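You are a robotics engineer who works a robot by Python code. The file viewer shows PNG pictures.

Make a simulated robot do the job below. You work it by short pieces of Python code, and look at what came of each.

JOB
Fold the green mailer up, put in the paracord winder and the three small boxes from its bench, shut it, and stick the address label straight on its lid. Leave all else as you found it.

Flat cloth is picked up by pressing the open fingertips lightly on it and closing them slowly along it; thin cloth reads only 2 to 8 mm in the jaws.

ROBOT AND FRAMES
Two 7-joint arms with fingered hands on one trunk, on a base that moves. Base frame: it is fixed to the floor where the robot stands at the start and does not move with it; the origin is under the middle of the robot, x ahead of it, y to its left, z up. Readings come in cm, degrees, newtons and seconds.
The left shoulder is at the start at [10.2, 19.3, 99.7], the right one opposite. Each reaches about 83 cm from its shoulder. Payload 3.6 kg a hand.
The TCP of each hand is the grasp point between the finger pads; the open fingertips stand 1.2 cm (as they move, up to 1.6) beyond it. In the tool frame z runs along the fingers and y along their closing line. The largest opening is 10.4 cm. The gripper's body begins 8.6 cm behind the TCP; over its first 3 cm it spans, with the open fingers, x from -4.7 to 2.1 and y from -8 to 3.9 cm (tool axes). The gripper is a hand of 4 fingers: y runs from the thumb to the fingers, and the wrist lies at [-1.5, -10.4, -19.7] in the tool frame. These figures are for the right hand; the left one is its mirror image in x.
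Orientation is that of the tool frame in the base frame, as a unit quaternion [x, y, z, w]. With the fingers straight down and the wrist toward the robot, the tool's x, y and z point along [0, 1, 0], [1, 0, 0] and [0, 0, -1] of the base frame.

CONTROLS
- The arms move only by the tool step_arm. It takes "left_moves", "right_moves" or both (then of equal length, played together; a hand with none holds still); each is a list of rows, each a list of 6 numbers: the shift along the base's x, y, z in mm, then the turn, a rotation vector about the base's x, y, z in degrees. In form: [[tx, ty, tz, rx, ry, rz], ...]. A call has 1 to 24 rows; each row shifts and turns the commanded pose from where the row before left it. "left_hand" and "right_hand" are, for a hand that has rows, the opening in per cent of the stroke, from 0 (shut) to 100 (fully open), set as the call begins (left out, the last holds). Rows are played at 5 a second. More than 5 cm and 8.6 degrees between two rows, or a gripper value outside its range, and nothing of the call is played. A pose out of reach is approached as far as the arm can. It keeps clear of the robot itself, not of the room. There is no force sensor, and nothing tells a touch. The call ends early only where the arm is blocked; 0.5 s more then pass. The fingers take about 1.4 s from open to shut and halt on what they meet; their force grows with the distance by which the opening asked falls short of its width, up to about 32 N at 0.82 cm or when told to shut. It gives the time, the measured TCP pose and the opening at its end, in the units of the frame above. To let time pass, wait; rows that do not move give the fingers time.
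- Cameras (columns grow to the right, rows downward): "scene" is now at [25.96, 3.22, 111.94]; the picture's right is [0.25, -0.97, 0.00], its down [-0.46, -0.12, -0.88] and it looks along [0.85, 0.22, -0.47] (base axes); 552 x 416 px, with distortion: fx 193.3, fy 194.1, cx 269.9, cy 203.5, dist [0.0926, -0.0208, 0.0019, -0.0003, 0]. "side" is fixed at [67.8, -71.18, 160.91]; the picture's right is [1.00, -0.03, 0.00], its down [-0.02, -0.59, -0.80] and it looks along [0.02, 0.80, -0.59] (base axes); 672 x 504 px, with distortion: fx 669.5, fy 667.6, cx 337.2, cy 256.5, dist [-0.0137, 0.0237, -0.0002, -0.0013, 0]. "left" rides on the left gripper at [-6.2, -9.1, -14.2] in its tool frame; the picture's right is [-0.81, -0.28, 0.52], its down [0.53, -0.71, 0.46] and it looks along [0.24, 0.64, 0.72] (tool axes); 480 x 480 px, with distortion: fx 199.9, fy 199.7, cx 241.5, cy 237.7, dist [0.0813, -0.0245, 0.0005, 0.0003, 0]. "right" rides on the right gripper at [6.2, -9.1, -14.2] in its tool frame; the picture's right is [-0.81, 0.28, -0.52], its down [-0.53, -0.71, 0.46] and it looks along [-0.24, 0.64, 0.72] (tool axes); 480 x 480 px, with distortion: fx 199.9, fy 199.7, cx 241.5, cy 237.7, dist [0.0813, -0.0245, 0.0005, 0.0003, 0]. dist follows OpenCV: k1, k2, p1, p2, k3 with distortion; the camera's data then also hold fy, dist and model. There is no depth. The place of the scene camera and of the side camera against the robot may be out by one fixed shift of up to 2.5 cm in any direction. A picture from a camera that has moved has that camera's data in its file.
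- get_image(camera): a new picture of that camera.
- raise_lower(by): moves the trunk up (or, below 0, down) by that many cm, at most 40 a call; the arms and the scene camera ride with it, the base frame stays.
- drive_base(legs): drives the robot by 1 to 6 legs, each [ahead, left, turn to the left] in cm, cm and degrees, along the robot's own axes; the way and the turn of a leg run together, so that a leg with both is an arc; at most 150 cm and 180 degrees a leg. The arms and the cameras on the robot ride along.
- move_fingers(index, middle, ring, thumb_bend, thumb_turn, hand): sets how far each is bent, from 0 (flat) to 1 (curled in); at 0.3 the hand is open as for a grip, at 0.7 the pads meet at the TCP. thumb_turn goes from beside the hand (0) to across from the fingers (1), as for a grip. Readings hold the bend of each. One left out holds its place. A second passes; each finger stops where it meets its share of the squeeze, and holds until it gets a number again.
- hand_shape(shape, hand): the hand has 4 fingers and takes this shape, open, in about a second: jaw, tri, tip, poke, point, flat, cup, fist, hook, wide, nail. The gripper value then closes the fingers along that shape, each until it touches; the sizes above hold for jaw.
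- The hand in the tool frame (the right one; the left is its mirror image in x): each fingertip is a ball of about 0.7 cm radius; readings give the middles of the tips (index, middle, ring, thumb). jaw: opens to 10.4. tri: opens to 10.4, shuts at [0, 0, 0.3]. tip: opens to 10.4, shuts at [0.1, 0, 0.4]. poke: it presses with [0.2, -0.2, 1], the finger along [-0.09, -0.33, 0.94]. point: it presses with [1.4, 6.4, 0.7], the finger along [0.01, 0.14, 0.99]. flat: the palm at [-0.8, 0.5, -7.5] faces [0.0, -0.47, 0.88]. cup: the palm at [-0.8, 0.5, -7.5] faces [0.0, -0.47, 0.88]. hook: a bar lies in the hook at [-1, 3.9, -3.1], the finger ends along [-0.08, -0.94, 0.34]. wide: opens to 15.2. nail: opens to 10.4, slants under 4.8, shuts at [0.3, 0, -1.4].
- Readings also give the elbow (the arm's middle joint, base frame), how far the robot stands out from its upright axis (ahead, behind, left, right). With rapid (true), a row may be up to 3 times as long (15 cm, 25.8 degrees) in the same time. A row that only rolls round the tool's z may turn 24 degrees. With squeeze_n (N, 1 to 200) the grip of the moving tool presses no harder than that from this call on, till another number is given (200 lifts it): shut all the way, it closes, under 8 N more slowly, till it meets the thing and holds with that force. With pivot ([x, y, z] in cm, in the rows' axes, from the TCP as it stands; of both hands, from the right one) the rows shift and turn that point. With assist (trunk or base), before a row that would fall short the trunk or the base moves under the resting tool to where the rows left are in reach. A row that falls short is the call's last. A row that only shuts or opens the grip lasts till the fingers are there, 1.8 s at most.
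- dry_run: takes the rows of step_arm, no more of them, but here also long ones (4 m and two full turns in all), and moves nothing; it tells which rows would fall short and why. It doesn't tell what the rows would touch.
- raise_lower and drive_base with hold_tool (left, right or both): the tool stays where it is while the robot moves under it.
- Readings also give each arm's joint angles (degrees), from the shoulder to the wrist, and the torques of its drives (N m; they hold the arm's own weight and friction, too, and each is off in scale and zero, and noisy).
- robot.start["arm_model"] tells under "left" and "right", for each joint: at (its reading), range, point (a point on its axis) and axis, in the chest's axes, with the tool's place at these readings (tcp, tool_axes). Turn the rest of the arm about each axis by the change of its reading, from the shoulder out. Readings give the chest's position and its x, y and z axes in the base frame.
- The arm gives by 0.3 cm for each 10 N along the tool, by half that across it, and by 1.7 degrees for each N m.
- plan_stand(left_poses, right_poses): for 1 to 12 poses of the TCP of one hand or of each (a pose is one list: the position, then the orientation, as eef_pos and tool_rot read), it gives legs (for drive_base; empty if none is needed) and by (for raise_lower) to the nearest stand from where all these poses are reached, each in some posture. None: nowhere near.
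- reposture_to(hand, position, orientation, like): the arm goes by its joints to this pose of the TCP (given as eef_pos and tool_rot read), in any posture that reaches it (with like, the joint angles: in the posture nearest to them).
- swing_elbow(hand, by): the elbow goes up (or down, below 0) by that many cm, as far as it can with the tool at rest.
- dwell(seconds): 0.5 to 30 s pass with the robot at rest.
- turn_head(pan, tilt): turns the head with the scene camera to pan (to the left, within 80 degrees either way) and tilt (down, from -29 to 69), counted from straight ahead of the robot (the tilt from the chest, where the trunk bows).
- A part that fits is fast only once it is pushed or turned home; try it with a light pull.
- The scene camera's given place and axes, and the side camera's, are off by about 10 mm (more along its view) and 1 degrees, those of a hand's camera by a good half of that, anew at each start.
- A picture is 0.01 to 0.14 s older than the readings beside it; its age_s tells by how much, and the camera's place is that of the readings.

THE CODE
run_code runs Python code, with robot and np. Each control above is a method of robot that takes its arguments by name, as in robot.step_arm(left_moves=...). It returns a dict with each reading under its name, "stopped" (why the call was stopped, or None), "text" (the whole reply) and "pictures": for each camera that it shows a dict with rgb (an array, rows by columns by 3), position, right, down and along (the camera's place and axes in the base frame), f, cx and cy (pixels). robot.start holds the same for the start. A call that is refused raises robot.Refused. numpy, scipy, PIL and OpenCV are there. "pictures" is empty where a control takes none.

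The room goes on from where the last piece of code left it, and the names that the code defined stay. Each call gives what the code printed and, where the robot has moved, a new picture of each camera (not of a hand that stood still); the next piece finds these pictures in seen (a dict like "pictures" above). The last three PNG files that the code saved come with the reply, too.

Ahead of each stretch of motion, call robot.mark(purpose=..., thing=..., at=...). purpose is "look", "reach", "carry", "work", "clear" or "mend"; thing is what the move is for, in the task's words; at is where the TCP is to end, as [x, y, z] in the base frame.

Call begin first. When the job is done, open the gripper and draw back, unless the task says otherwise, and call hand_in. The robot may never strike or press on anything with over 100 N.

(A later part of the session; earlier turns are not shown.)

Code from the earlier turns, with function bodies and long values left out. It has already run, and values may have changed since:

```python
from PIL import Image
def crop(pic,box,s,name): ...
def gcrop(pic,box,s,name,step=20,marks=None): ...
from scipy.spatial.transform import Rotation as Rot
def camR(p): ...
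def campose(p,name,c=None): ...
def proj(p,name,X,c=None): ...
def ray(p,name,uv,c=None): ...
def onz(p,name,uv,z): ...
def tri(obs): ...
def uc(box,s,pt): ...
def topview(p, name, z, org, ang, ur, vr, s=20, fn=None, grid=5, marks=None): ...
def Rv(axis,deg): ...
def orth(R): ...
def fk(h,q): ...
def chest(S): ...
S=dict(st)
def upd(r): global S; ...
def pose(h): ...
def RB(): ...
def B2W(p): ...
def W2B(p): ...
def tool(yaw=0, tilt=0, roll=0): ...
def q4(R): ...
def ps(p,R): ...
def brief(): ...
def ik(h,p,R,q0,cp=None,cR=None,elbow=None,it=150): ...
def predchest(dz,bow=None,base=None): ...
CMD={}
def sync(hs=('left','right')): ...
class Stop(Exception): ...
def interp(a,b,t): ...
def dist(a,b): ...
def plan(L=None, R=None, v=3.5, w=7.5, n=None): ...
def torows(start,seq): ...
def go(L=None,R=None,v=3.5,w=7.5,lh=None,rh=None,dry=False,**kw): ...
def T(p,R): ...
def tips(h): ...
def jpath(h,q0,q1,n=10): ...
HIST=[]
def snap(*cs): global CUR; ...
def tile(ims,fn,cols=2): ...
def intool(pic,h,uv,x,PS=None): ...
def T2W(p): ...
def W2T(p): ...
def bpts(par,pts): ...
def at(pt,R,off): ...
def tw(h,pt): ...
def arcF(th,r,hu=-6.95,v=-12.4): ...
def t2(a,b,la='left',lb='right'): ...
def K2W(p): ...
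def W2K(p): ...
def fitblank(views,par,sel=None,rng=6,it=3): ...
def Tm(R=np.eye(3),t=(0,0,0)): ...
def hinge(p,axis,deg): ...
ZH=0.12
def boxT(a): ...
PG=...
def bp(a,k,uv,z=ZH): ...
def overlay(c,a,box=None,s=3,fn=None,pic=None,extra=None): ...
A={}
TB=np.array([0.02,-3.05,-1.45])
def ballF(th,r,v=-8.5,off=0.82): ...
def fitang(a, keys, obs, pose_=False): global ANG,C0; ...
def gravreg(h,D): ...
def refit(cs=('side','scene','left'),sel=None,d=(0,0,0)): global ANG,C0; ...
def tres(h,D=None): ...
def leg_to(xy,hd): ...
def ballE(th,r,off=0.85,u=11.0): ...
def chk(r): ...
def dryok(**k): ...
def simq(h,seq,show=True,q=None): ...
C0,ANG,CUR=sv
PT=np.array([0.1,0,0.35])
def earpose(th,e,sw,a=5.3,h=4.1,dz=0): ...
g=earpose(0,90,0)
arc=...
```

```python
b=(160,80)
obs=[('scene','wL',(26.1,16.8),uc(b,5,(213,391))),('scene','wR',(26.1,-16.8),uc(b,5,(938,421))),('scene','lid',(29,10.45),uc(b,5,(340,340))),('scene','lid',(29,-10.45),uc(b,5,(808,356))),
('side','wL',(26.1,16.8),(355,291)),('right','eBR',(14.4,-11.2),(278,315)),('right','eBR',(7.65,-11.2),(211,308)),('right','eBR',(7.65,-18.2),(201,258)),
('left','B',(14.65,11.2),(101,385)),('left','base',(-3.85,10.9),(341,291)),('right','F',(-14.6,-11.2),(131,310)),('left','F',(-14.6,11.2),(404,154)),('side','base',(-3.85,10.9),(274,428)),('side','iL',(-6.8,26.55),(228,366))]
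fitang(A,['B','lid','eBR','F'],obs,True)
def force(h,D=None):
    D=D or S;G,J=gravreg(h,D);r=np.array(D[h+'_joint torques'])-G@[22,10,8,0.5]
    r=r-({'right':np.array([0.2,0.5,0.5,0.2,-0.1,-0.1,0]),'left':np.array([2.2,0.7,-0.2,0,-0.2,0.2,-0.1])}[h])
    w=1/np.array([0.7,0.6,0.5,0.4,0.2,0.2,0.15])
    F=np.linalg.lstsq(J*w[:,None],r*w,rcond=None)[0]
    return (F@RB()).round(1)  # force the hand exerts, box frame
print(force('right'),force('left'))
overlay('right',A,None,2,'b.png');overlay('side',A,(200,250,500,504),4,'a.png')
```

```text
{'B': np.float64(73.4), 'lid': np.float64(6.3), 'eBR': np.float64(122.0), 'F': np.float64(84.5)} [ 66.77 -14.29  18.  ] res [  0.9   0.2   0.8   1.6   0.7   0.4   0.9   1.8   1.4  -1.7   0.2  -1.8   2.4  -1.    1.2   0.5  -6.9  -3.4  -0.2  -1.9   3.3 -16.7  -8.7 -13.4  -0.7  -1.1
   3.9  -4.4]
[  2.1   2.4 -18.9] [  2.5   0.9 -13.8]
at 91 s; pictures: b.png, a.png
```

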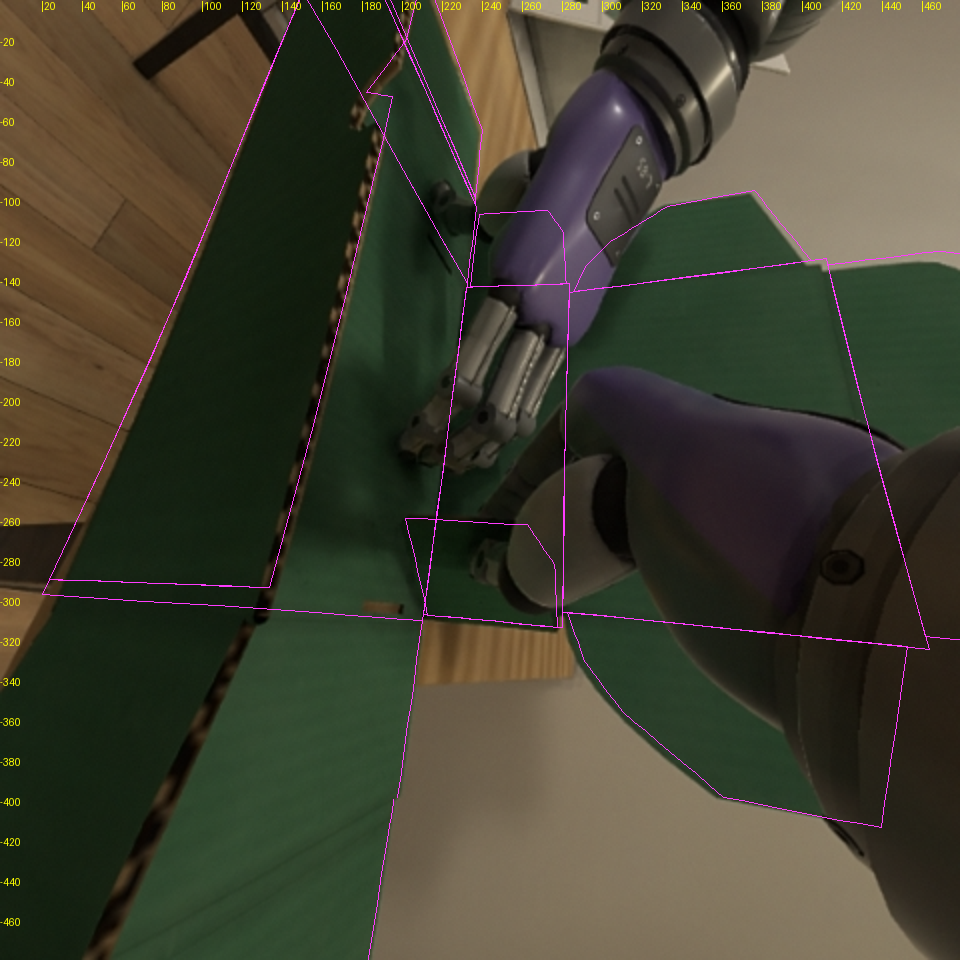

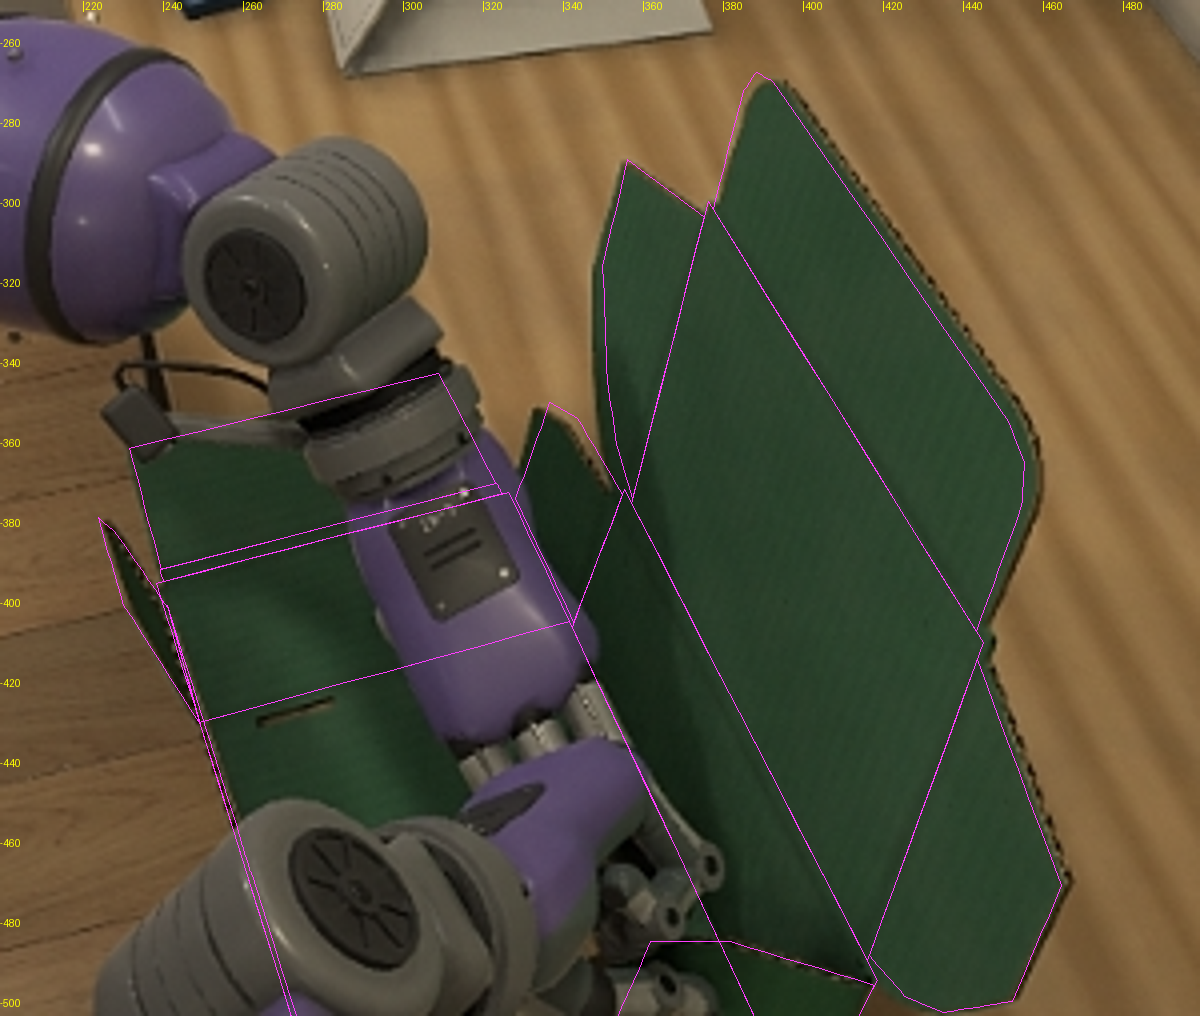

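```python
tp=tips('right');pm=(tp[0]+tp[3])/2
M=boxT(A)['eBR'];print(pm,np.linalg.inv(M)@np.r_[pm,1],W2B(CMD['right'][0]),W2K(C0))
a=CMD['right']
def rotB(ps_,deg,odeg,off=PT,dz=0):
    pt=W2B(ps_[0]+ps_[1]@off);H=hinge([7.4,0,ZH],[0,-1,0],deg);pt=(H@np.r_[pt,1])[:3]+[0,0,dz]
    return at(pt,RB()@Rv([0,-1,0],odeg)@RB().T@ps_[1],off)
arc=[rotB(a,d,d*0.5,dz=dz) for d,dz in [(5,0.1),(10,0.2),(15,0.3),(19,0.3)]]
print(W2B(arc[-1][0]),W2B(arc[-1][0]+arc[-1][1]@[6.2,-9.1,-14.2]))
if dryok(R=arc):
  try:
    go(R=arc);brief()
  except Stop: brief()
snap();print(tips('right'),S['right_fingertips'],force('right'),force('left'),W2B(CMD['right'][0]));A.update(B=90,lid=3)
overlay('right',A,None,2,'b.png');overlay('side',A,(200,250,500,504),4,'a.png');overlay('left',A,None,2,'c.png')
```

```text
[ 4.29 -8.08  4.92] [ 11.11 -16.54   0.46   1.  ] [ 3.91 -8.39  3.96] [ 5.66 13.6   0.05]
[ 2.9  -8.39  2.95] [-14.08 -11.49   7.91]
dry 4 every row is in reach
right fingertips at the last pose, as now bent (base frame): [[72.5, -20.5, 82.5], [68.6, -21.6, 87.6], [69.2, -22.1, 89.3], [72.5, -21.6, 83.2]]
t 92.5 stop None robot [28.41, -30.07, 22.5] chest [32.52, -28.55, 120.21] bow 23.8
left B [ 3.31  5.42 -0.54] w 15.19 wide q [58.7, 38.9, -53.9, 105.1, 64.8, -56.4, -48.9] elbow [-22.26  35.06  18.5 ]
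right B [ 2.85 -8.28  3.87] w 0.0 tip q [65.3, 48.8, -85.5, 130.3, -15.7, -62.3, 24.0] elbow [-17.46 -42.57  22.07]
[[ 3.58 -7.52  3.51]
 [-0.73 -7.48  8.42]
 [-0.24 -8.1  10.27]
 [ 2.99 -8.56  4.1 ]] [[0.07, 0.94, 0.59], [-0.73, -0.2, -5.79], [-2.55, -0.38, -6.62], [-0.35, -0.18, 0.0]] [  4.    3.6 -20.3] [  1.5   1.7 -12.9] [ 2.9  -8.39  2.95]
at 93 s; pictures: scene, right, side, b.png, a.png, c.png
```

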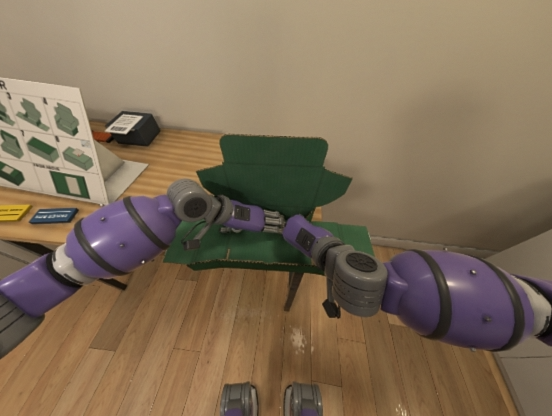

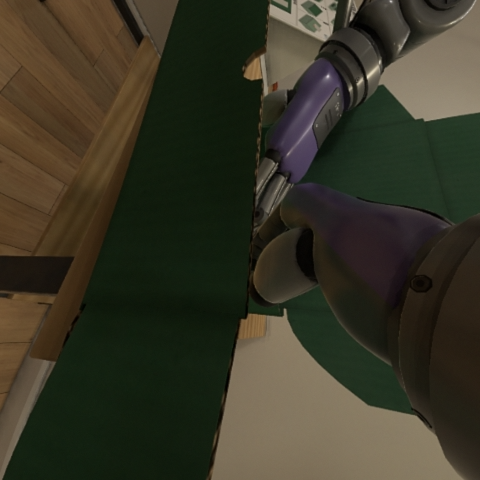

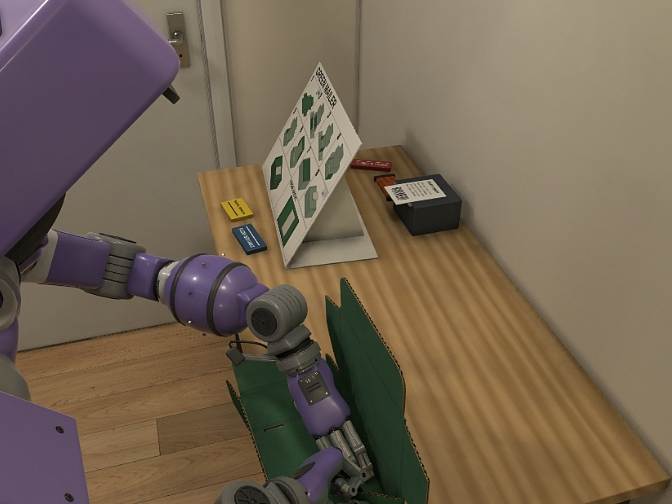

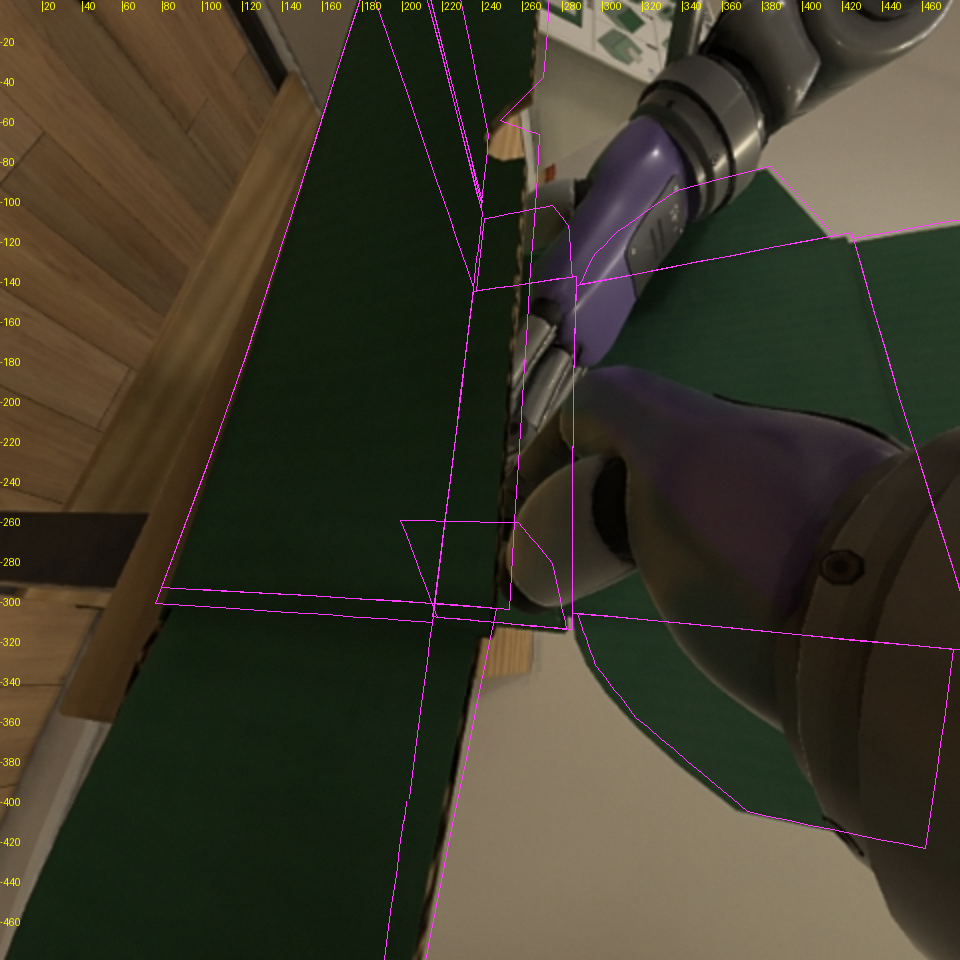

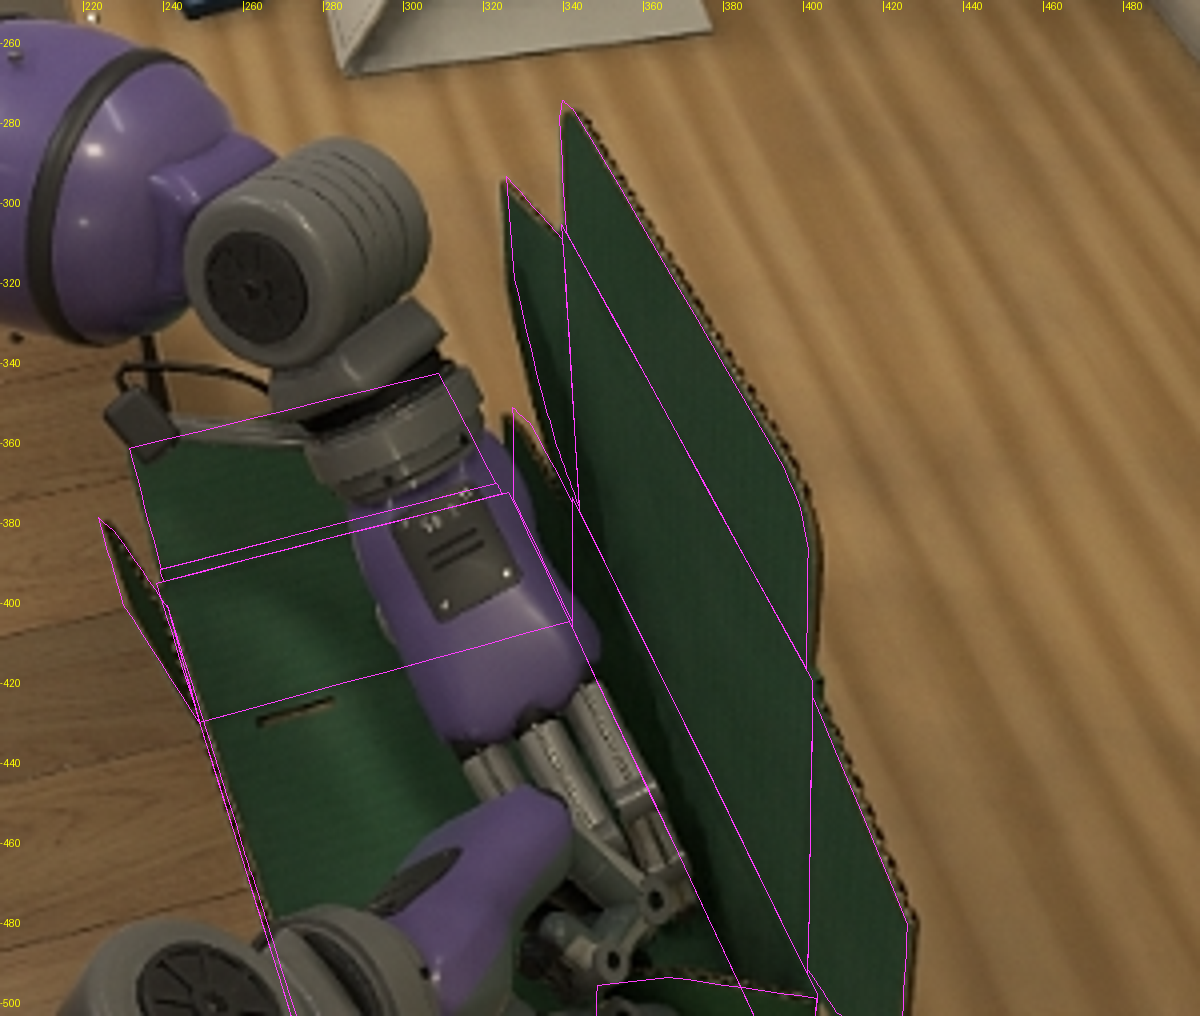

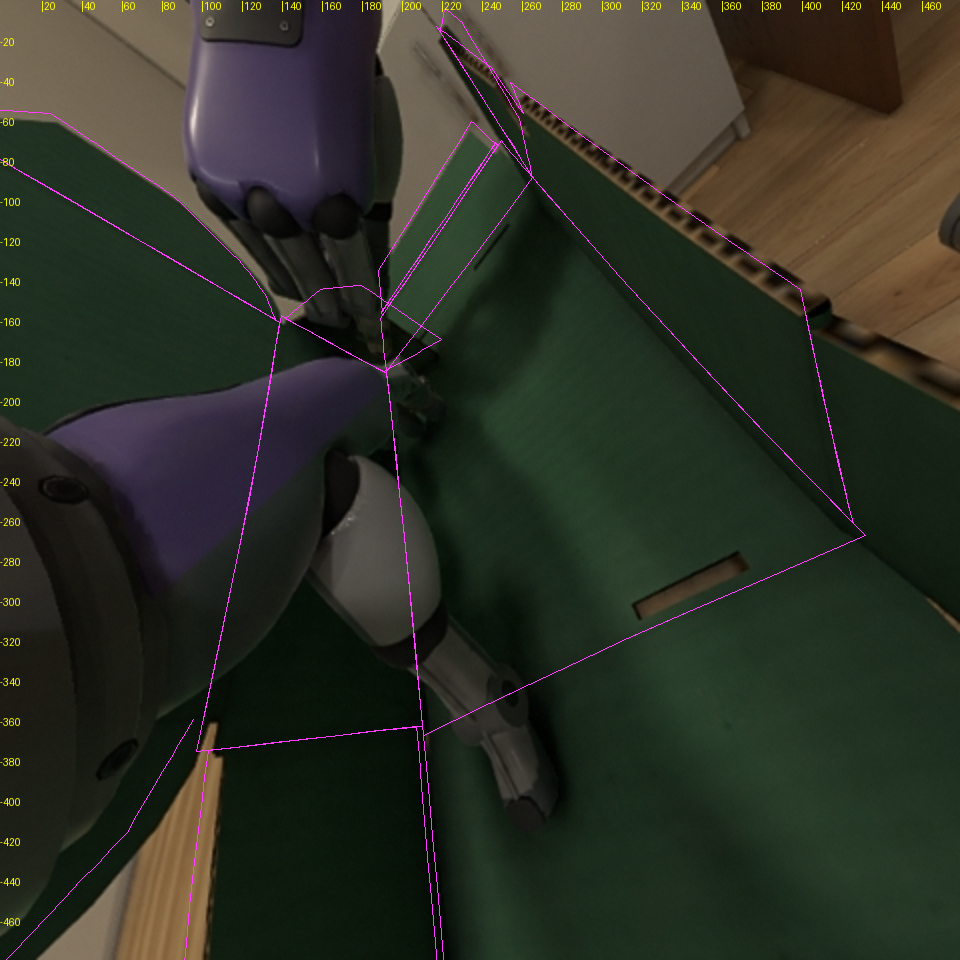

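```python
D,pics=min(HIST,key=lambda h:abs(h[0]['t']-29.0))
pl=np.array(D['left_eef_pos']);Rl=Rot.from_quat(D['left_tool_rot']).as_matrix()
t,d=ray(pics['right'],'right',[uc((110,0),6,x) for x in [(680,545),(748,810),(744,932),(103,432),(285,390),(365,270)]]);t=Rl.T@(t-pl);d=d@Rl
for x,dd in zip([-1.5,-1.4,-1.3,-0.9,0,0],d): print(t+dd*(x-t[0])/dd[0])
# refit pose without the wall-top points
obs=[('side','wL',(26.1,16.8),uc((200,250),4,(503,182))),('left','B',(14.65,11.2),(105,378)),('left','base',(-3.85,10.9),(344,291)),('left','base',(-3.85,-10.9),(245,122)),('side','base',(-3.85,10.9),uc((200,250),4,(296,713))),('side','iL',(-6.8,26.55),(228,366)),('right','base',(-7.4,-11.3),(82,310)),('right','wL',(26.1,16.8),(381,84)),('right','eBR',(14.4,-11.2),(283,315)),('scene','iR',(-6.8,-26.55),(374,269)),('scene','iL',(-6.8,26.55),(163,262))]
fitang(A,['B','lid'],obs,True);print(W2K(C0))
```

```text
[-1.5   2.89 -7.29]
[-1.4   6.24 -4.38]
[-1.3   7.5  -2.22]
[-0.9  -6.67 -2.17]
[ 0.   -4.33 -4.51]
[ 0.   -3.61 -6.9 ]
{'B': np.float64(93.2), 'lid': np.float64(-5.3)} [ 66.84 -14.36  19.7 ] res [ 1.7 -2.  -2.5 -3.8 -0.1 -5.2 -2.2 -0.2 -1.6  0.7 -0.1 -2.   3.6 -5.2  3.2 -0.3 -0.2 -2.2  5.5  4.8 -0.   1.5]
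[ 5.71 13.51  0.05]
at 93 s; pictures: none, as the robot has not moved
```

```python
A.update(B=92,lid=-1,F=83,eBR=120)
WS=[0,5.05,10.4,15.0]
FJ={'mcp':[(3.2,-8.0)]*4,'pip':[(3.0,-3.4),(4.25,-3.6),(5.5,-3.9),(6.3,-4.4)],'dip':[(1.7,-1.0),(3.94,-1.1),(6.0,-1.3),(7.5,-2.4)],'tip':[(0.7,0.4),(3.26,0.38),(5.85,0.35),(8.1,-1.3)]}
TJ={'base':[(-2.0,-7.2),(-2.5,-7.2),(-3.1,-7.1),(-3.6,-6.9)],'mp':[(-2.3,-4.6),(-3.2,-4.6),(-3.9,-4.5),(-4.4,-4.5)],'ip':[(-2.0,-1.5),(-4.1,-1.7),(-5.1,-1.2),(-6.7,-2.2)],'tip':[(-0.75,0.3),(-3.4,0.2),(-5.9,0.25),(-8.26,-1.25)]}
def jp(tab,k,w): a=np.array(tab[k]);return np.array([np.interp(w,WS,a[:,0]),np.interp(w,WS,a[:,1])])
def handsph(h,w,shape='jaw'):
    sg=1 if h=='right' else -1;o=[]
    def cap(n,a,b,r0,r1,k=4):
        for t in np.linspace(0,1,k): o.append((n,np.array(a)*(1-t)+np.array(b)*t,r0*(1-t)+r1*t))
    for n,x,xm in (('idx',0.6,0.9),('mid',-1.1,-1.2),('ring',-2.8,-3.4)):
        J={k:jp(FJ,k,w) for k in FJ}
        if n=='ring':
            for k in J: J[k]=J[k]+[0,-0.35]
        if shape in('tip','nail') and n!='idx': J.update(pip=np.array([2.5,-3.4]),dip=np.array([-0.3,-3.1]),tip=np.array([-0.4,-4.7]))
        if shape=='tip' and n=='idx': x=0.05
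        Q={k:np.r_[sg*(xm if k=='mcp' else x*0.6+xm*0.4 if k=='pip' else x),J[k]] for k in J}
        cap(n,Q['mcp'],Q['pip'],1.0,0.9,6);cap(n,Q['pip'],Q['dip'],0.85,0.8);cap(n+'tip',Q['dip'],Q['tip'],0.75,0.7,3)
        cap('palm',[sg*xm*0.8-sg*0.2,2.4,-9],[sg*(xm*0.7-0.4),-6,-14.2],1.7,2.0,8)
    Q={k:np.r_[0,jp(TJ,k,w)] for k in TJ}
    cap('thbase',Q['base']+[0,0.3,-2],Q['base'],1.5,1.9,3);cap('thbase',Q['base'],Q['mp'],1.9,1.15,3);cap('thumb',Q['mp'],Q['ip'],1.0,0.95);cap('thtip',Q['ip'],Q['tip'],0.85,0.72,3)
    o.append(('flange',np.array([-1.5*sg,-7.7,-16.1]),3.9));o.append(('wrist',np.array([-1.5*sg,-10.4,-19.7]),5.2))
    cap('cam',[2.5*sg,-7.5,-15.3],[6.3*sg,-9.2,-14.4],0.6,0.7);cap('cam',[6.3*sg,-9.2,-14.4],[6.9*sg,-10.8,-16.2],1.4,1.4,2)
    return [x[0] for x in o],np.array([x[1] for x in o]),np.array([x[2] for x in o])
def polydist(P2,pg):
    pg=np.array(pg,float);d=np.full(len(P2),1e9);ins=np.zeros(len(P2),bool)
    for a,b in zip(pg,np.roll(pg,-1,0)):
        t=np.clip(((P2-a)@(b-a))/((b-a)@(b-a)),0,1);d=np.minimum(d,np.linalg.norm(P2-a-t[:,None]*(b-a),axis=1))
        if a[1]!=b[1]: ins^=((a[1]>P2[:,1])!=(b[1]>P2[:,1]))&(P2[:,0]<a[0]+(P2[:,1]-a[1])*(b[0]-a[0])/(b[1]-a[1]))
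    return np.where(ins,0,d)
def handB(h,ps_,w,shape='jaw'):
    n,c,r=handsph(h,w,shape);return n,W2B(ps_[0]+c@ps_[1].T),r
def clear(h,ps_,w,a,shape='jaw',thr=0.8,other=None):
    n,c,r=handB(h,ps_,w,shape);M=boxT(a);out={}
    for k,pg in PG.items():
        l=(np.c_[c,np.ones(len(c))]@np.linalg.inv(M[k]).T)[:,:3]
        d=np.hypot(polydist(l[:,:2],pg),l[:,2]-ZH)-r-0.15
        for i in np.where(d<thr)[0]: out[(n[i],k)]=min(out.get((n[i],k),9),d[i])
    kk=W2K(B2W(c));d=np.linalg.norm(np.c_[np.minimum(kk[:,0],0),np.minimum(kk[:,1],0),np.maximum(c[:,2],0)],axis=1)-r
    for i in np.where(d<thr)[0]: out[(n[i],'table')]=min(out.get((n[i],'table'),9),d[i])
    if other is not None:
        D_=np.linalg.norm(c[:,None]-other[1][None],axis=2)-r[:,None]-other[2][None];i,j=np.unravel_index(D_.argmin(),D_.shape)
        if D_[i,j]<thr+1.5: out[(n[i],'other '+other[0][j])]=D_[i,j]
    return ' '.join('%s/%s:%.1f'%(k[0],k[1],v) for k,v in sorted(out.items(),key=lambda x:x[1]))
OR=handB('right',pose('right'),0,'tip')
print(clear('right',pose('right'),0,A,'tip'));print(clear('left',pose('left'),15,A))
IT=lambda h,w:np.r_[0.6*(1 if h=='right' else -1),jp(FJ,'tip',w)]
def earpt(k,e,a,hh,off,st_):
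    b=dict(st_);b[k]=e;su=1 if k[1]=='B' else -1;sv=1 if k[2]=='L' else -1
    return bp(b,k,(su*(7.4+hh),sv*(11.3+a)),ZH-off)[0],b
wl=5.3
sweepB=[]
for e,a_,off,yaw,tilt,roll in [(0,5.6,1.6,-15,0,-28),(15,5.5,1.0,-15,0,-26),(40,5.3,.9,-20,0,-20),(65,5.2,.9,-30,3,-10),(90,5.2,.9,-35,6,0),(115,5.2,1.0,-30,12,0),(140,5.2,1.0,-20,18,0),(160,5.2,1.0,-10,22,0),(174,5.2,1.0,-5,24,0)]:
    pt,b=earpt('eBL',e,a_,4.0,off,A);ps_=at(pt,tool(yaw,tilt,roll),IT('left',wl));sweepB.append(ps_)
    print(e,pt,W2B(ps_[0]+ps_[1]@[1.5,-10.4,-19.7]).round(0),clear('left',ps_,wl,b,other=OR))
```

```text
thtip/eBR:-0.4 idxtip/eBR:0.1 mid/eBR:0.3 midtip/eBR:0.4 ring/eBR:0.8
thtip/oL:-0.5 idxtip/base:-0.3 thtip/table:-0.2 idxtip/table:-0.0 midtip/base:0.2 thumb/oL:0.3 thumb/base:0.4 midtip/table:0.4 ringtip/B:0.5 thtip/base:0.5 thumb/table:0.5 ring/B:0.6 idx/base:0.7
0 [ 8.86 16.9   4.17] [-2. 31. 21.] idxtip/eBL:0.8
15 [ 6.78 16.87  4.1 ] [-4. 31. 21.] idxtip/eBL:0.2
40 [ 4.48 15.92  4.02] [-5. 29. 22.] idxtip/eBL:0.1 idx/eBL:0.8
65 [ 2.84 14.26  3.96] [-7. 26. 23.] idxtip/eBL:0.1 idx/eBL:0.2
90 [ 1.96 12.1   3.93] [-10.  23.  22.] idx/eBL:-0.4 idxtip/eBL:-0.3
115 [2.04 9.87 3.94] [-12.  21.  21.] idx/eBL:-0.2 idxtip/eBL:-0.2 mid/eBL:0.7 midtip/eBL:0.8
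140 [3.09 7.78 3.97] [-14.  16.  19.] idx/eBL:-0.1 idxtip/eBL:-0.1 mid/eBL:0.4 midtip/eBL:0.5
160 [4.51 6.56 4.02] [-15.  12.  17.] idx/eBL:-0.1 idxtip/eBL:-0.0 mid/eBL:0.2 midtip/eBL:0.3 thtip/base:0.6 ring/eBL:0.7 ringtip/eBL:0.7
174 [5.71 6.03 4.06] [-15.  10.  17.] idx/eBL:0.0 mid/eBL:0.0 idxtip/eBL:0.1 midtip/eBL:0.1 ring/eBL:0.2 ringtip/eBL:0.2 ring/B:0.4 mid/B:0.4 thtip/base:0.4 ringtip/B:0.4 midtip/B:0.5 idx/B:0.5 idxtip/B:0.6 ring/lid:0.7 thtip/table:0.7
at 93 s; pictures: none, as the robot has not moved
```

```python
sweepB=[]
for e,a_,off,yaw,tilt,roll in [(0,5.5,1.5,-15,0,-28),(18,5.4,1.0,-15,0,-26),(42,5.2,.9,-20,0,-20),(66,5.1,.9,-28,3,-12),(90,5.1,1.0,-32,6,-4),(115,5.1,1.0,-28,11,0),(140,5.1,1.0,-18,15,0),(160,5.1,1.0,-9,18,0),(175,5.1,1.0,-4,19,0)]:
    pt,b=earpt('eBL',e,a_,4.3,off,A);sweepB.append(at(pt,tool(yaw,tilt,roll),IT('left',wl)))
a=CMD['left'];pb=W2B(a[0])
trans=[T(pb+[-0.3,2.5,3.6],tool(-88,0,13)),T([1,13,5.2],tool(-68,0,2)),at([4,19.8,4.8],tool(-38,0,-17),IT('left',wl)),at([9.0,20.2,4.5],tool(-15,0,-28),IT('left',wl)),sweepB[0]]
seq=plan(L=trans,v=3.5)['left']
for i,ps_ in enumerate(seq):
    w=max(wl,15.2-(i+1)*0.2*10)
    print(i,round(w,1),W2B(ps_[0]).round(1),clear('left',ps_,w,A,other=OR))
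simq('left',trans+sweepB);dryok(L=trans+sweepB)
```

```text
0 13.2 [3.5 7.1 0.6] idxtip/base:0.1 ringtip/B:0.2 thtip/oL:0.2 idxtip/table:0.4 ring/B:0.4 thtip/table:0.5 midtip/base:0.5 ring/lid:0.7 midtip/table:0.8
1 11.2 [3.3 8.3 2.4] ringtip/B:0.2 ring/B:0.4 ring/lid:0.6
2 9.2 [2.8 9.5 3.1] ringtip/B:0.3 ring/B:0.4 ring/lid:0.5
3 7.2 [ 2.2 10.7  3.8] ring/lid:0.5 ring/B:0.5 ringtip/B:0.6
4 5.3 [ 1.6 11.8  4.5] ring/lid:0.6
5 5.3 [ 1.  13.   5.2] ring/lid:0.8 ring/wL:0.8
6 5.3 [ 1.2 14.9  5.2] ring/wL:0.1 palm/wL:0.1 ring/eBL:0.6 ringtip/eBL:0.7
7 5.3 [ 1.3 16.8  5.1] ring/wL:-0.6 palm/wL:-0.5 ring/eBL:0.1 ringtip/eBL:0.3
8 5.3 [ 1.5 18.7  5.1] ring/eBL:-0.1 ringtip/eBL:-0.0
9 5.3 [ 1.6 20.5  5. ] 
10 5.3 [ 1.8 22.4  5. ] 
11 5.3 [ 2.8 22.3  4.9] 
12 5.3 [ 3.8 22.1  4.8] 
13 5.3 [ 4.9 21.9  4.7] 
14 5.3 [ 5.9 21.8  4.6] 
15 5.3 [ 5.7 18.4  4.5] idxtip/eBL:0.6
[ 61.  43. -51. 108.  71. -61. -50.] 0.0 el [-22.  38.  21.] wr [ 0. 19. 22.]
[ 58.  52. -45. 115.  73. -63. -27.] 0.0 el [-24.  41.  23.] wr [-2. 23. 25.]
[ 49.  63. -36. 105.  89. -55. -15.] 0.0 el [-29.  45.  26.] wr [-2. 35. 23.]
[ 47.  60. -34. 101.  83. -46.   9.] 0.0 el [-29.  44.  24.] wr [-1. 35. 21.]
[ 48.  57. -36. 105.  76. -47.  17.] 0.0 el [-28.  43.  23.] wr [-2. 31. 21.]
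[ 48.  57. -36. 105.  76. -47.  17.] 0.0 el [-28.  43.  23.] wr [-2. 31. 21.]
[ 44.  60. -35. 111.  71. -45.  21.] 0.0 el [-30.  44.  24.] wr [-4. 31. 22.]
[ 44.  61. -37. 116.  65. -48.  22.] 0.0 el [-30.  44.  25.] wr [-6. 29. 22.]
[ 44.  61. -38. 122.  57. -48.  20.] 0.0 el [-30.  44.  24.] wr [-7. 26. 23.]
[ 41.  59. -39. 127.  43. -51.  22.] 0.0 el [-30.  44.  23.] wr [-10.  23.  23.]
[ 35.  52. -38. 132.  24. -54.  30.] 0.0 el [-32.  41.  19.] wr [-12.  20.  21.]
[ 30.  41. -38. 133.   6. -62.  38.] 0.0 el [-33.  37.  15.] wr [-14.  16.  20.]
[ 29.  32. -39. 131.  -8. -67.  43.] 0.0 el [-33.  33.  12.] wr [-14.  12.  19.]
[ 30.  26. -40. 128. -15. -70.  45.] 0.0 el [-33.  30.  11.] wr [-14.  10.  19.]
dry 31 every row is in reach
left fingertips at the last pose, as now bent (base frame): [[74.0, -5.7, 87.5], [73.7, -4.0, 87.4], [73.2, -2.4, 87.8], [58.7, -9.4, 82.2]]
at 93 s; pictures: scene, side
```

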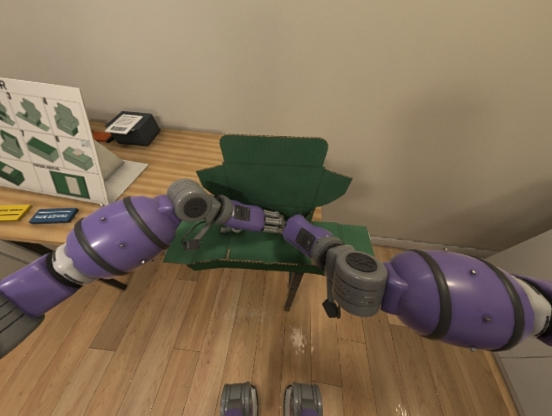

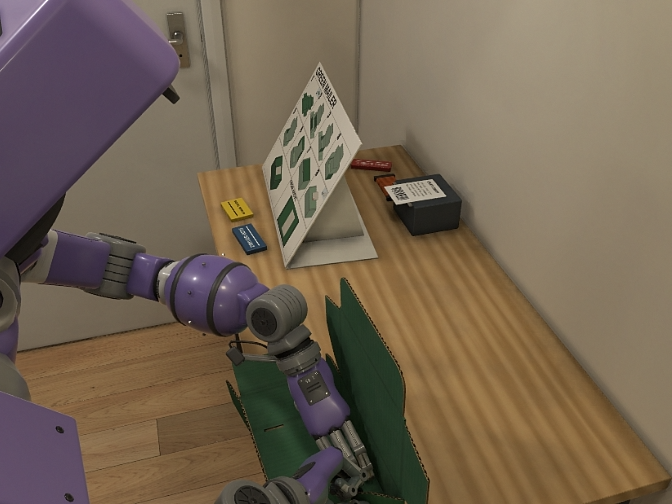

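```python
print(A, C0, ANG)
for n in ['trans','sweepB']:
    print(n)
    for p,R in globals()[n]:
        print(np.round(W2B(p),2), np.round(q4(R),3))
print(wl)
```

```text
{'F': 83, 'eFL': -12, 'eFR': -12, 'eBR': 120, 'B': 92, 'lid': -1} [ 66.84 -14.36  79.95] 19.69813543267945
trans
[3.35 8.33 2.39] [ 0.98  0.19  0.11 -0.02]
[ 1.  13.   5.2] [ 0.93  0.36  0.02 -0.01]
[ 1.76 22.42  4.99] [ 0.8   0.58 -0.12  0.09]
[ 5.92 21.76  4.55] [ 0.66  0.71 -0.16  0.18]
[ 5.67 18.36  4.52] [ 0.66  0.71 -0.16  0.18]
sweepB
[ 5.67 18.36  4.52] [ 0.66  0.71 -0.16  0.18]
[ 3.42 18.3   4.47] [ 0.66  0.72 -0.15  0.17]
[ 1.43 17.55  4.47] [ 0.7   0.69 -0.12  0.12]
[ 0.16 16.29  4.34] [ 0.75  0.65 -0.06  0.09]
[-0.51 14.51  4.22] [0.78 0.63 0.01 0.06]
[-0.59 12.03  3.96] [0.75 0.65 0.06 0.07]
[0.13 9.47 3.76] [0.69 0.71 0.09 0.09]
[1.34 7.77 3.64] [0.63 0.76 0.12 0.1 ]
[2.53 6.94 3.62] [0.6  0.79 0.13 0.1 ]
5.3
at 93 s; pictures: none, as the robot has not moved
```

```python
snap();brief()
overlay('side',A,(180,200,560,504),2.5,'a.png')
overlay('scene',A,(100,80,460,380),2.5,'b.png')
tile([Image.fromarray(CUR['left']['rgb']),Image.fromarray(CUR['right']['rgb'])]).save('c.png') if False else None
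im=Image.new('RGB',(960,480));im.paste(Image.fromarray(CUR['left']['rgb']),(0,0));im.paste(Image.fromarray(CUR['right']['rgb']),(480,0));im.resize((1440,720),Image.BICUBIC).save('c.png')
print(FJ.keys() if isinstance(FJ,dict) else FJ)
```

```text
t 92.5 stop None robot [28.41, -30.07, 22.5] chest [32.52, -28.55, 120.21] bow 23.8
left B [ 3.43  5.42 -0.54] w 15.19 wide q [58.7, 38.9, -53.9, 105.1, 64.8, -56.4, -48.9] elbow [-21.25  35.8   18.5 ]
right B [ 2.56 -8.26  3.87] w 0.0 tip q [65.3, 48.8, -85.5, 130.3, -15.7, -62.3, 24.0] elbow [-18.76 -41.94  22.07]
dict_keys(['mcp', 'pip', 'dip', 'tip'])
at 93 s; pictures: a.png, b.png, c.png
```

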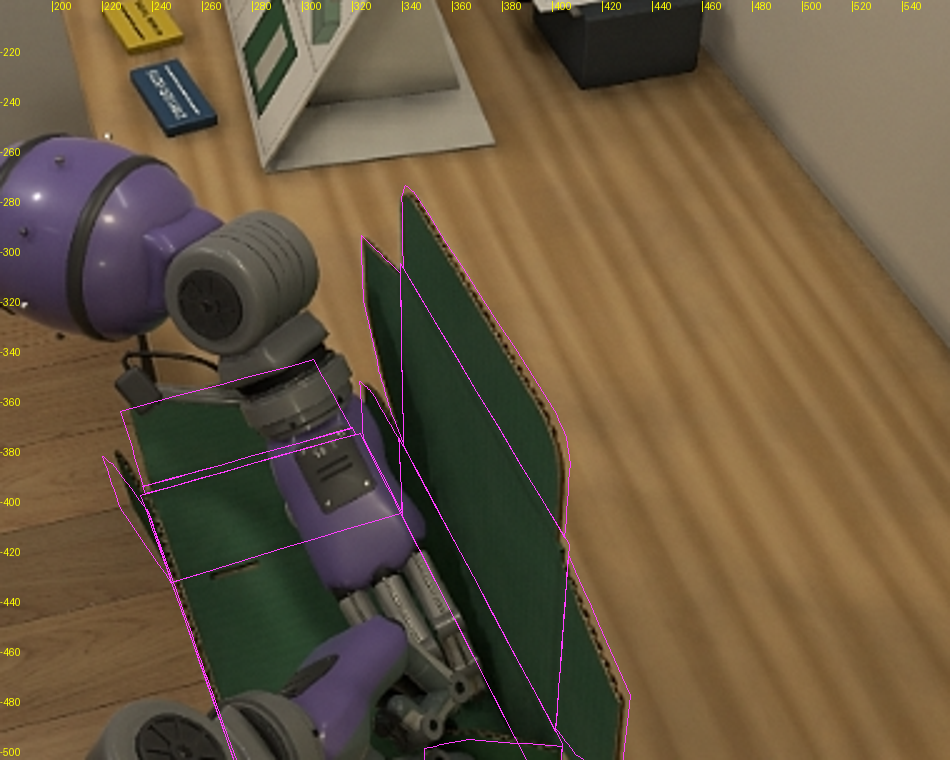

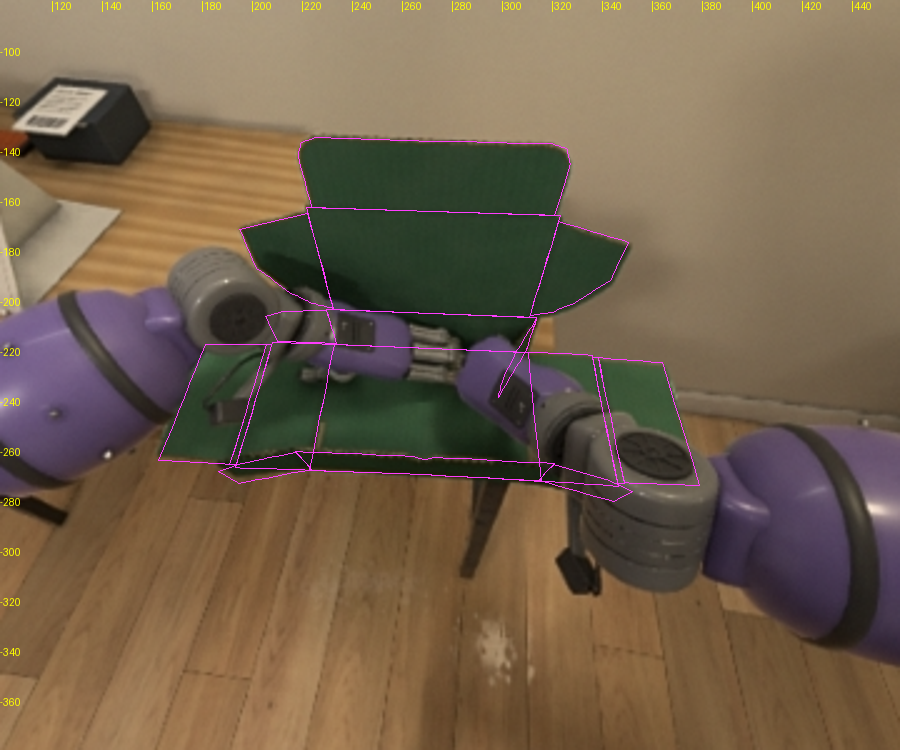

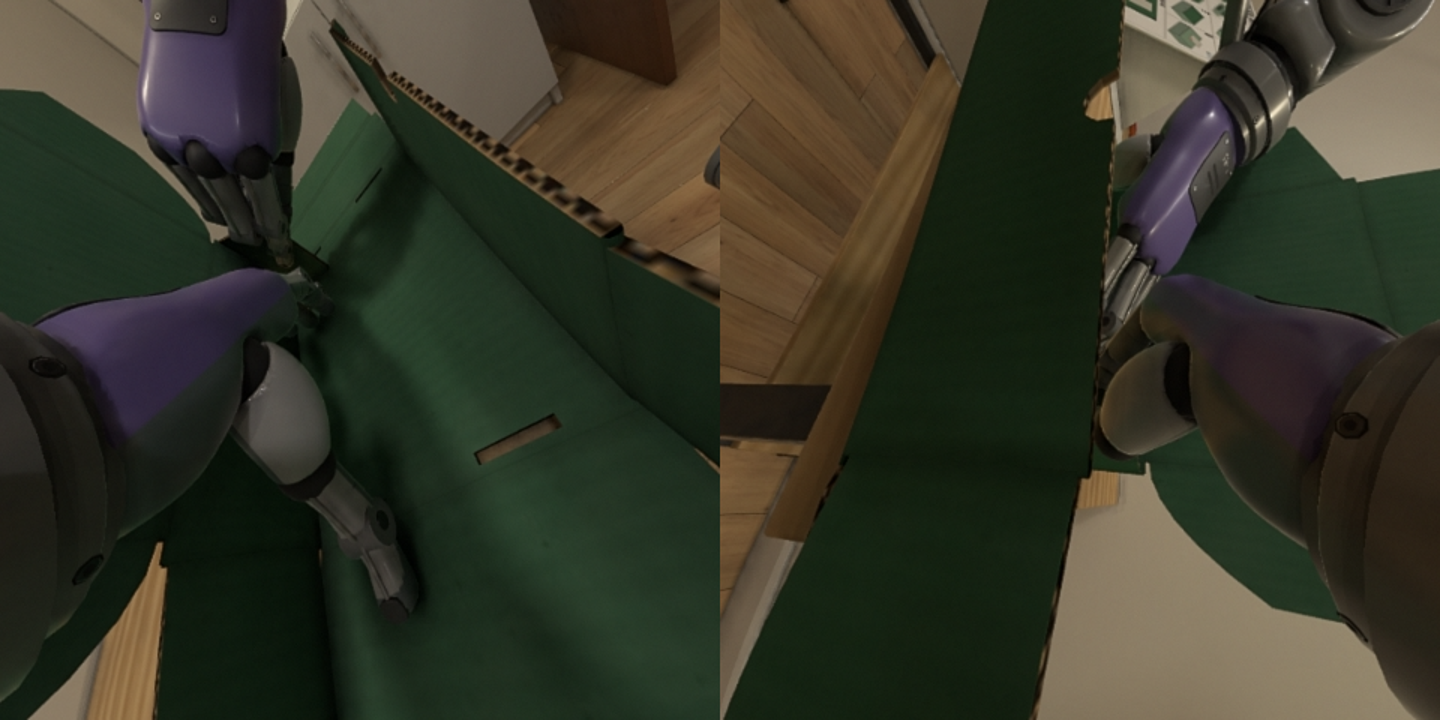

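```python
def angs(R):
    M=RB().T@R@np.array([[0,1,0],[1,0,0],[0,0,-1]],float).T.T
    e=Rot.from_matrix(M).as_euler('ZXY',degrees=True);return np.round([e[0],-e[2],e[1]],1)
print(angs(tool(-90,10,15)))
for p,R in [CMD['left']]+trans+sweepB:
    print(np.round(W2B(p),2),angs(R),'idx',W2B(p+R@IT('left',wl)).round(1),'th',W2B(p+R@np.r_[0,jp(TJ,'tip',wl)]).round(1))
print(FJ,TJ)
print({k:np.round(v,1).tolist() for k,v in PG.items() if k in('eBL','wL','eFL','oL','iL')})
```

```text
[-90.  10.  15.]
[ 3.65  5.83 -1.21] [-87.2  -0.   15. ] idx [ 3.3  2.4 -1.7] th [ 3.5  9.3 -1.4]
[3.35 8.33 2.39] [-88.  -0.  13.] idx [3.  4.9 1.9] th [ 3.3 11.8  2.2]
[ 1.  13.   5.2] [-68.  -0.   2.] idx [1.7 9.6 4.8] th [-0.3 16.3  5. ]
[ 1.76 22.42  4.99] [-38.  -0. -17.] idx [ 4.  19.8  4.8] th [-1.1 24.5  4.8]
[ 5.92 21.76  4.55] [-15.   0. -28.] idx [ 9.  20.2  4.5] th [ 2.5 22.6  4.4]
[ 5.67 18.36  4.52] [-15.   0. -28.] idx [ 8.7 16.8  4.5] th [ 2.2 19.2  4.3]
[ 5.67 18.36  4.52] [-15.   0. -28.] idx [ 8.7 16.8  4.5] th [ 2.2 19.2  4.3]
[ 3.42 18.3   4.47] [-15.  -0. -26.] idx [ 6.5 16.7  4.4] th [-0.  19.1  4.3]
[ 1.43 17.55  4.47] [-20.  -0. -20.] idx [ 4.4 15.7  4.3] th [-1.9 18.7  4.3]
[ 0.16 16.29  4.34] [-28.   3. -12.] idx [ 2.9 14.1  4.3] th [-3.  17.9  4. ]
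[-0.51 14.51  4.22] [-32.   6.  -4.] idx [ 2.1 12.2  4.2] th [-3.5 16.3  3.6]
[-0.59 12.03  3.96] [-28.  11.   0.] idx [2.1 9.9 4.2] th [-3.6 13.6  3.1]
[0.13 9.47 3.76] [-18.  15.   0.] idx [3.1 7.9 4.3] th [-3.1 10.5  2.7]
[1.34 7.77 3.64] [-9. 18.  0.] idx [4.5 6.7 4.3] th [-1.9  8.3  2.4]
[2.53 6.94 3.62] [-4. 19.  0.] idx [5.8 6.1 4.4] th [-0.7  7.2  2.3]
{'mcp': [(3.2, -8.0), (3.2, -8.0), (3.2, -8.0), (3.2, -8.0)], 'pip': [(3.0, -3.4), (4.25, -3.6), (5.5, -3.9), (6.3, -4.4)], 'dip': [(1.7, -1.0), (3.94, -1.1), (6.0, -1.3), (7.5, -2.4)], 'tip': [(0.7, 0.4), (3.26, 0.38), (5.85, 0.35), (8.1, -1.3)]} {'base': [(-2.0, -7.2), (-2.5, -7.2), (-3.1, -7.1), (-3.6, -6.9)], 'mp': [(-2.3, -4.6), (-3.2, -4.6), (-3.9, -4.5), (-4.4, -4.5)], 'ip': [(-2.0, -1.5), (-4.1, -1.7), (-5.1, -1.2), (-6.7, -2.2)], 'tip': [(-0.75, 0.3), (-3.4, 0.2), (-5.9, 0.25), (-8.26, -1.25)]}
{'eFL': [[-7.6, 11.2], [-14.4, 11.2], [-14.0, 15.9], [-12.8, 18.2], [-7.6, 18.2]], 'eBL': [[7.6, 11.2], [14.4, 11.2], [14.0, 15.9], [12.8, 18.2], [7.6, 18.2]], 'wL': [[14.9, 10.4], [15.7, 12.6], [17.3, 14.4], [21.0, 16.8], [26.1, 16.8], [28.3, 10.4]], 'oL': [[-7.4, 11.5], [-7.4, 18.8], [7.4, 18.8], [7.4, 11.5]], 'iL': [[-7.0, 19.5], [-6.8, 26.6], [6.8, 26.6], [7.0, 19.5]]}
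at 93 s; pictures: none, as the robot has not moved
```

```python
OR=handB('right',pose('right'),0.3,'tip')
trans=[T((2.6,8.5,2.6),tool(-88,0,13)),T((-0.3,14.0,5.4),tool(-66,0,0)),T((0.3,22.0,5.2),tool(-40,0,-17)),T((3.2,23.2,4.8),tool(-25,0,-24)),T((5.92,21.76,4.55),tool(-15,0,-28)),sweepB[0]]
seq=plan(L=trans,v=3.5,w=7.5)['left']
ws=np.linspace(15.2,wl,6)[1:].tolist()+[wl]*50
for i,ps in enumerate(seq):
    print(i,W2B(ps[0]).round(1),round(ws[i],1),clear('left',ps,ws[i],A,'jaw',0.9,OR))
_=simq('left',seq[::3]+sweepB)
```

```text
0 [3.1 7.2 0.7] 13.2 idxtip/base:0.2 thtip/oL:0.4 idxtip/table:0.5 ringtip/B:0.6 thtip/table:0.6 midtip/base:0.6 ring/B:0.8
1 [2.6 8.5 2.6] 11.2 
2 [1.9 9.9 3.3] 9.3 
3 [ 1.2 11.2  4. ] 7.3 
4 [ 0.4 12.6  4.7] 5.3 
5 [-0.3 14.   5.4] 5.3 
6 [-0.2 15.6  5.4] 5.3 
7 [-0.1 17.2  5.3] 5.3 ring/wL:0.7 palm/wL:0.8
8 [ 0.1 18.8  5.3] 5.3 
9 [ 0.2 20.4  5.2] 5.3 
10 [ 0.3 22.   5.2] 5.3 
11 [ 1.3 22.4  5.1] 5.3 
12 [ 2.2 22.8  4.9] 5.3 
13 [ 3.2 23.2  4.8] 5.3 
14 [ 4.6 22.5  4.7] 5.3 
15 [ 5.9 21.8  4.5] 5.3 
16 [ 5.7 18.4  4.5] 5.3 idxtip/eBL:0.6
[ 59.  42. -53. 107.  67. -59. -49.] 0.0 el [-22.  37.  20.] wr [-1. 17. 20.]
[ 58.  50. -48. 114.  72. -61. -36.] 0.0 el [-24.  40.  22.] wr [-2. 21. 24.]
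[ 55.  58. -43. 115.  78. -60. -23.] 0.0 el [-26.  43.  24.] wr [-3. 26. 25.]
[ 50.  64. -38. 110.  87. -55. -17.] 0.0 el [-29.  45.  26.] wr [-3. 32. 24.]
[ 48.  64. -35. 104.  91. -51.  -8.] 0.0 el [-30.  45.  26.] wr [-3. 36. 23.]
[ 48.  60. -35. 101.  84. -46.   9.] 0.0 el [-29.  44.  25.] wr [-1. 35. 21.]
[ 49.  57. -37. 105.  76. -46.  17.] 0.0 el [-28.  43.  23.] wr [-2. 31. 21.]
[ 45.  61. -37. 111.  71. -45.  22.] 0.0 el [-30.  44.  24.] wr [-4. 31. 22.]
[ 45.  62. -38. 116.  65. -47.  22.] 0.0 el [-30.  45.  25.] wr [-6. 29. 22.]
[ 44.  62. -40. 122.  57. -48.  20.] 0.0 el [-30.  44.  25.] wr [-7. 26. 23.]
[ 42.  59. -40. 127.  43. -50.  23.] 0.0 el [-30.  44.  23.] wr [-10.  23.  23.]
[ 36.  53. -39. 132.  24. -54.  31.] 0.0 el [-32.  42.  20.] wr [-12.  20.  21.]
[ 31.  42. -39. 133.   6. -62.  39.] 0.0 el [-33.  37.  15.] wr [-14.  16.  20.]
[ 29.  32. -40. 131.  -8. -67.  44.] 0.0 el [-33.  33.  12.] wr [-14.  12.  19.]
[ 30.  27. -41. 128. -15. -71.  46.] 0.0 el [-32.  30.  11.] wr [-14.  10.  19.]
at 93 s; pictures: none, as the robot has not moved
```

```python
robot.mark(purpose="reach",thing="left back ear of the mailer",at=[float(x) for x in sweepB[0][0]])
try:
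    r=go(L=trans,v=3.5,w=7.5,lh=35)
except Stop as e: print('STOP',e)
snap();brief();print(force('left'),force('right'));print(W2B(tips('left')).round(1))
overlay('side',A,(180,200,560,504),2.5,'a.png')
overlay('scene',A,(100,80,460,380),2.5,'b.png')
overlay('left',A,None,2,'c.png')
```

```text
t 96.9 stop None robot [28.41, -30.06, 22.5] chest [32.48, -28.37, 120.21] bow 23.9
left B [ 5.47 18.31  4.33] w 5.3 wide q [47.5, 57.0, -35.9, 105.0, 75.5, -46.0, 16.5] elbow [-28.1   43.29  22.81]
right B [ 2.56 -8.27  3.85] w 0.0 tip q [65.1, 48.9, -85.5, 130.4, -16.2, -62.4, 24.2] elbow [-18.76 -41.94  22.07]
[-1.6 -0.8  2.3] [  3.3   2.2 -18.2]
[[-44.4  48.9 -75.7]
 [-43.5  50.2 -76.5]
 [-42.6  51.4 -76.9]
 [-49.7  53.4 -75.9]]
at 97 s; pictures: scene, left, side, a.png, b.png, c.png
```

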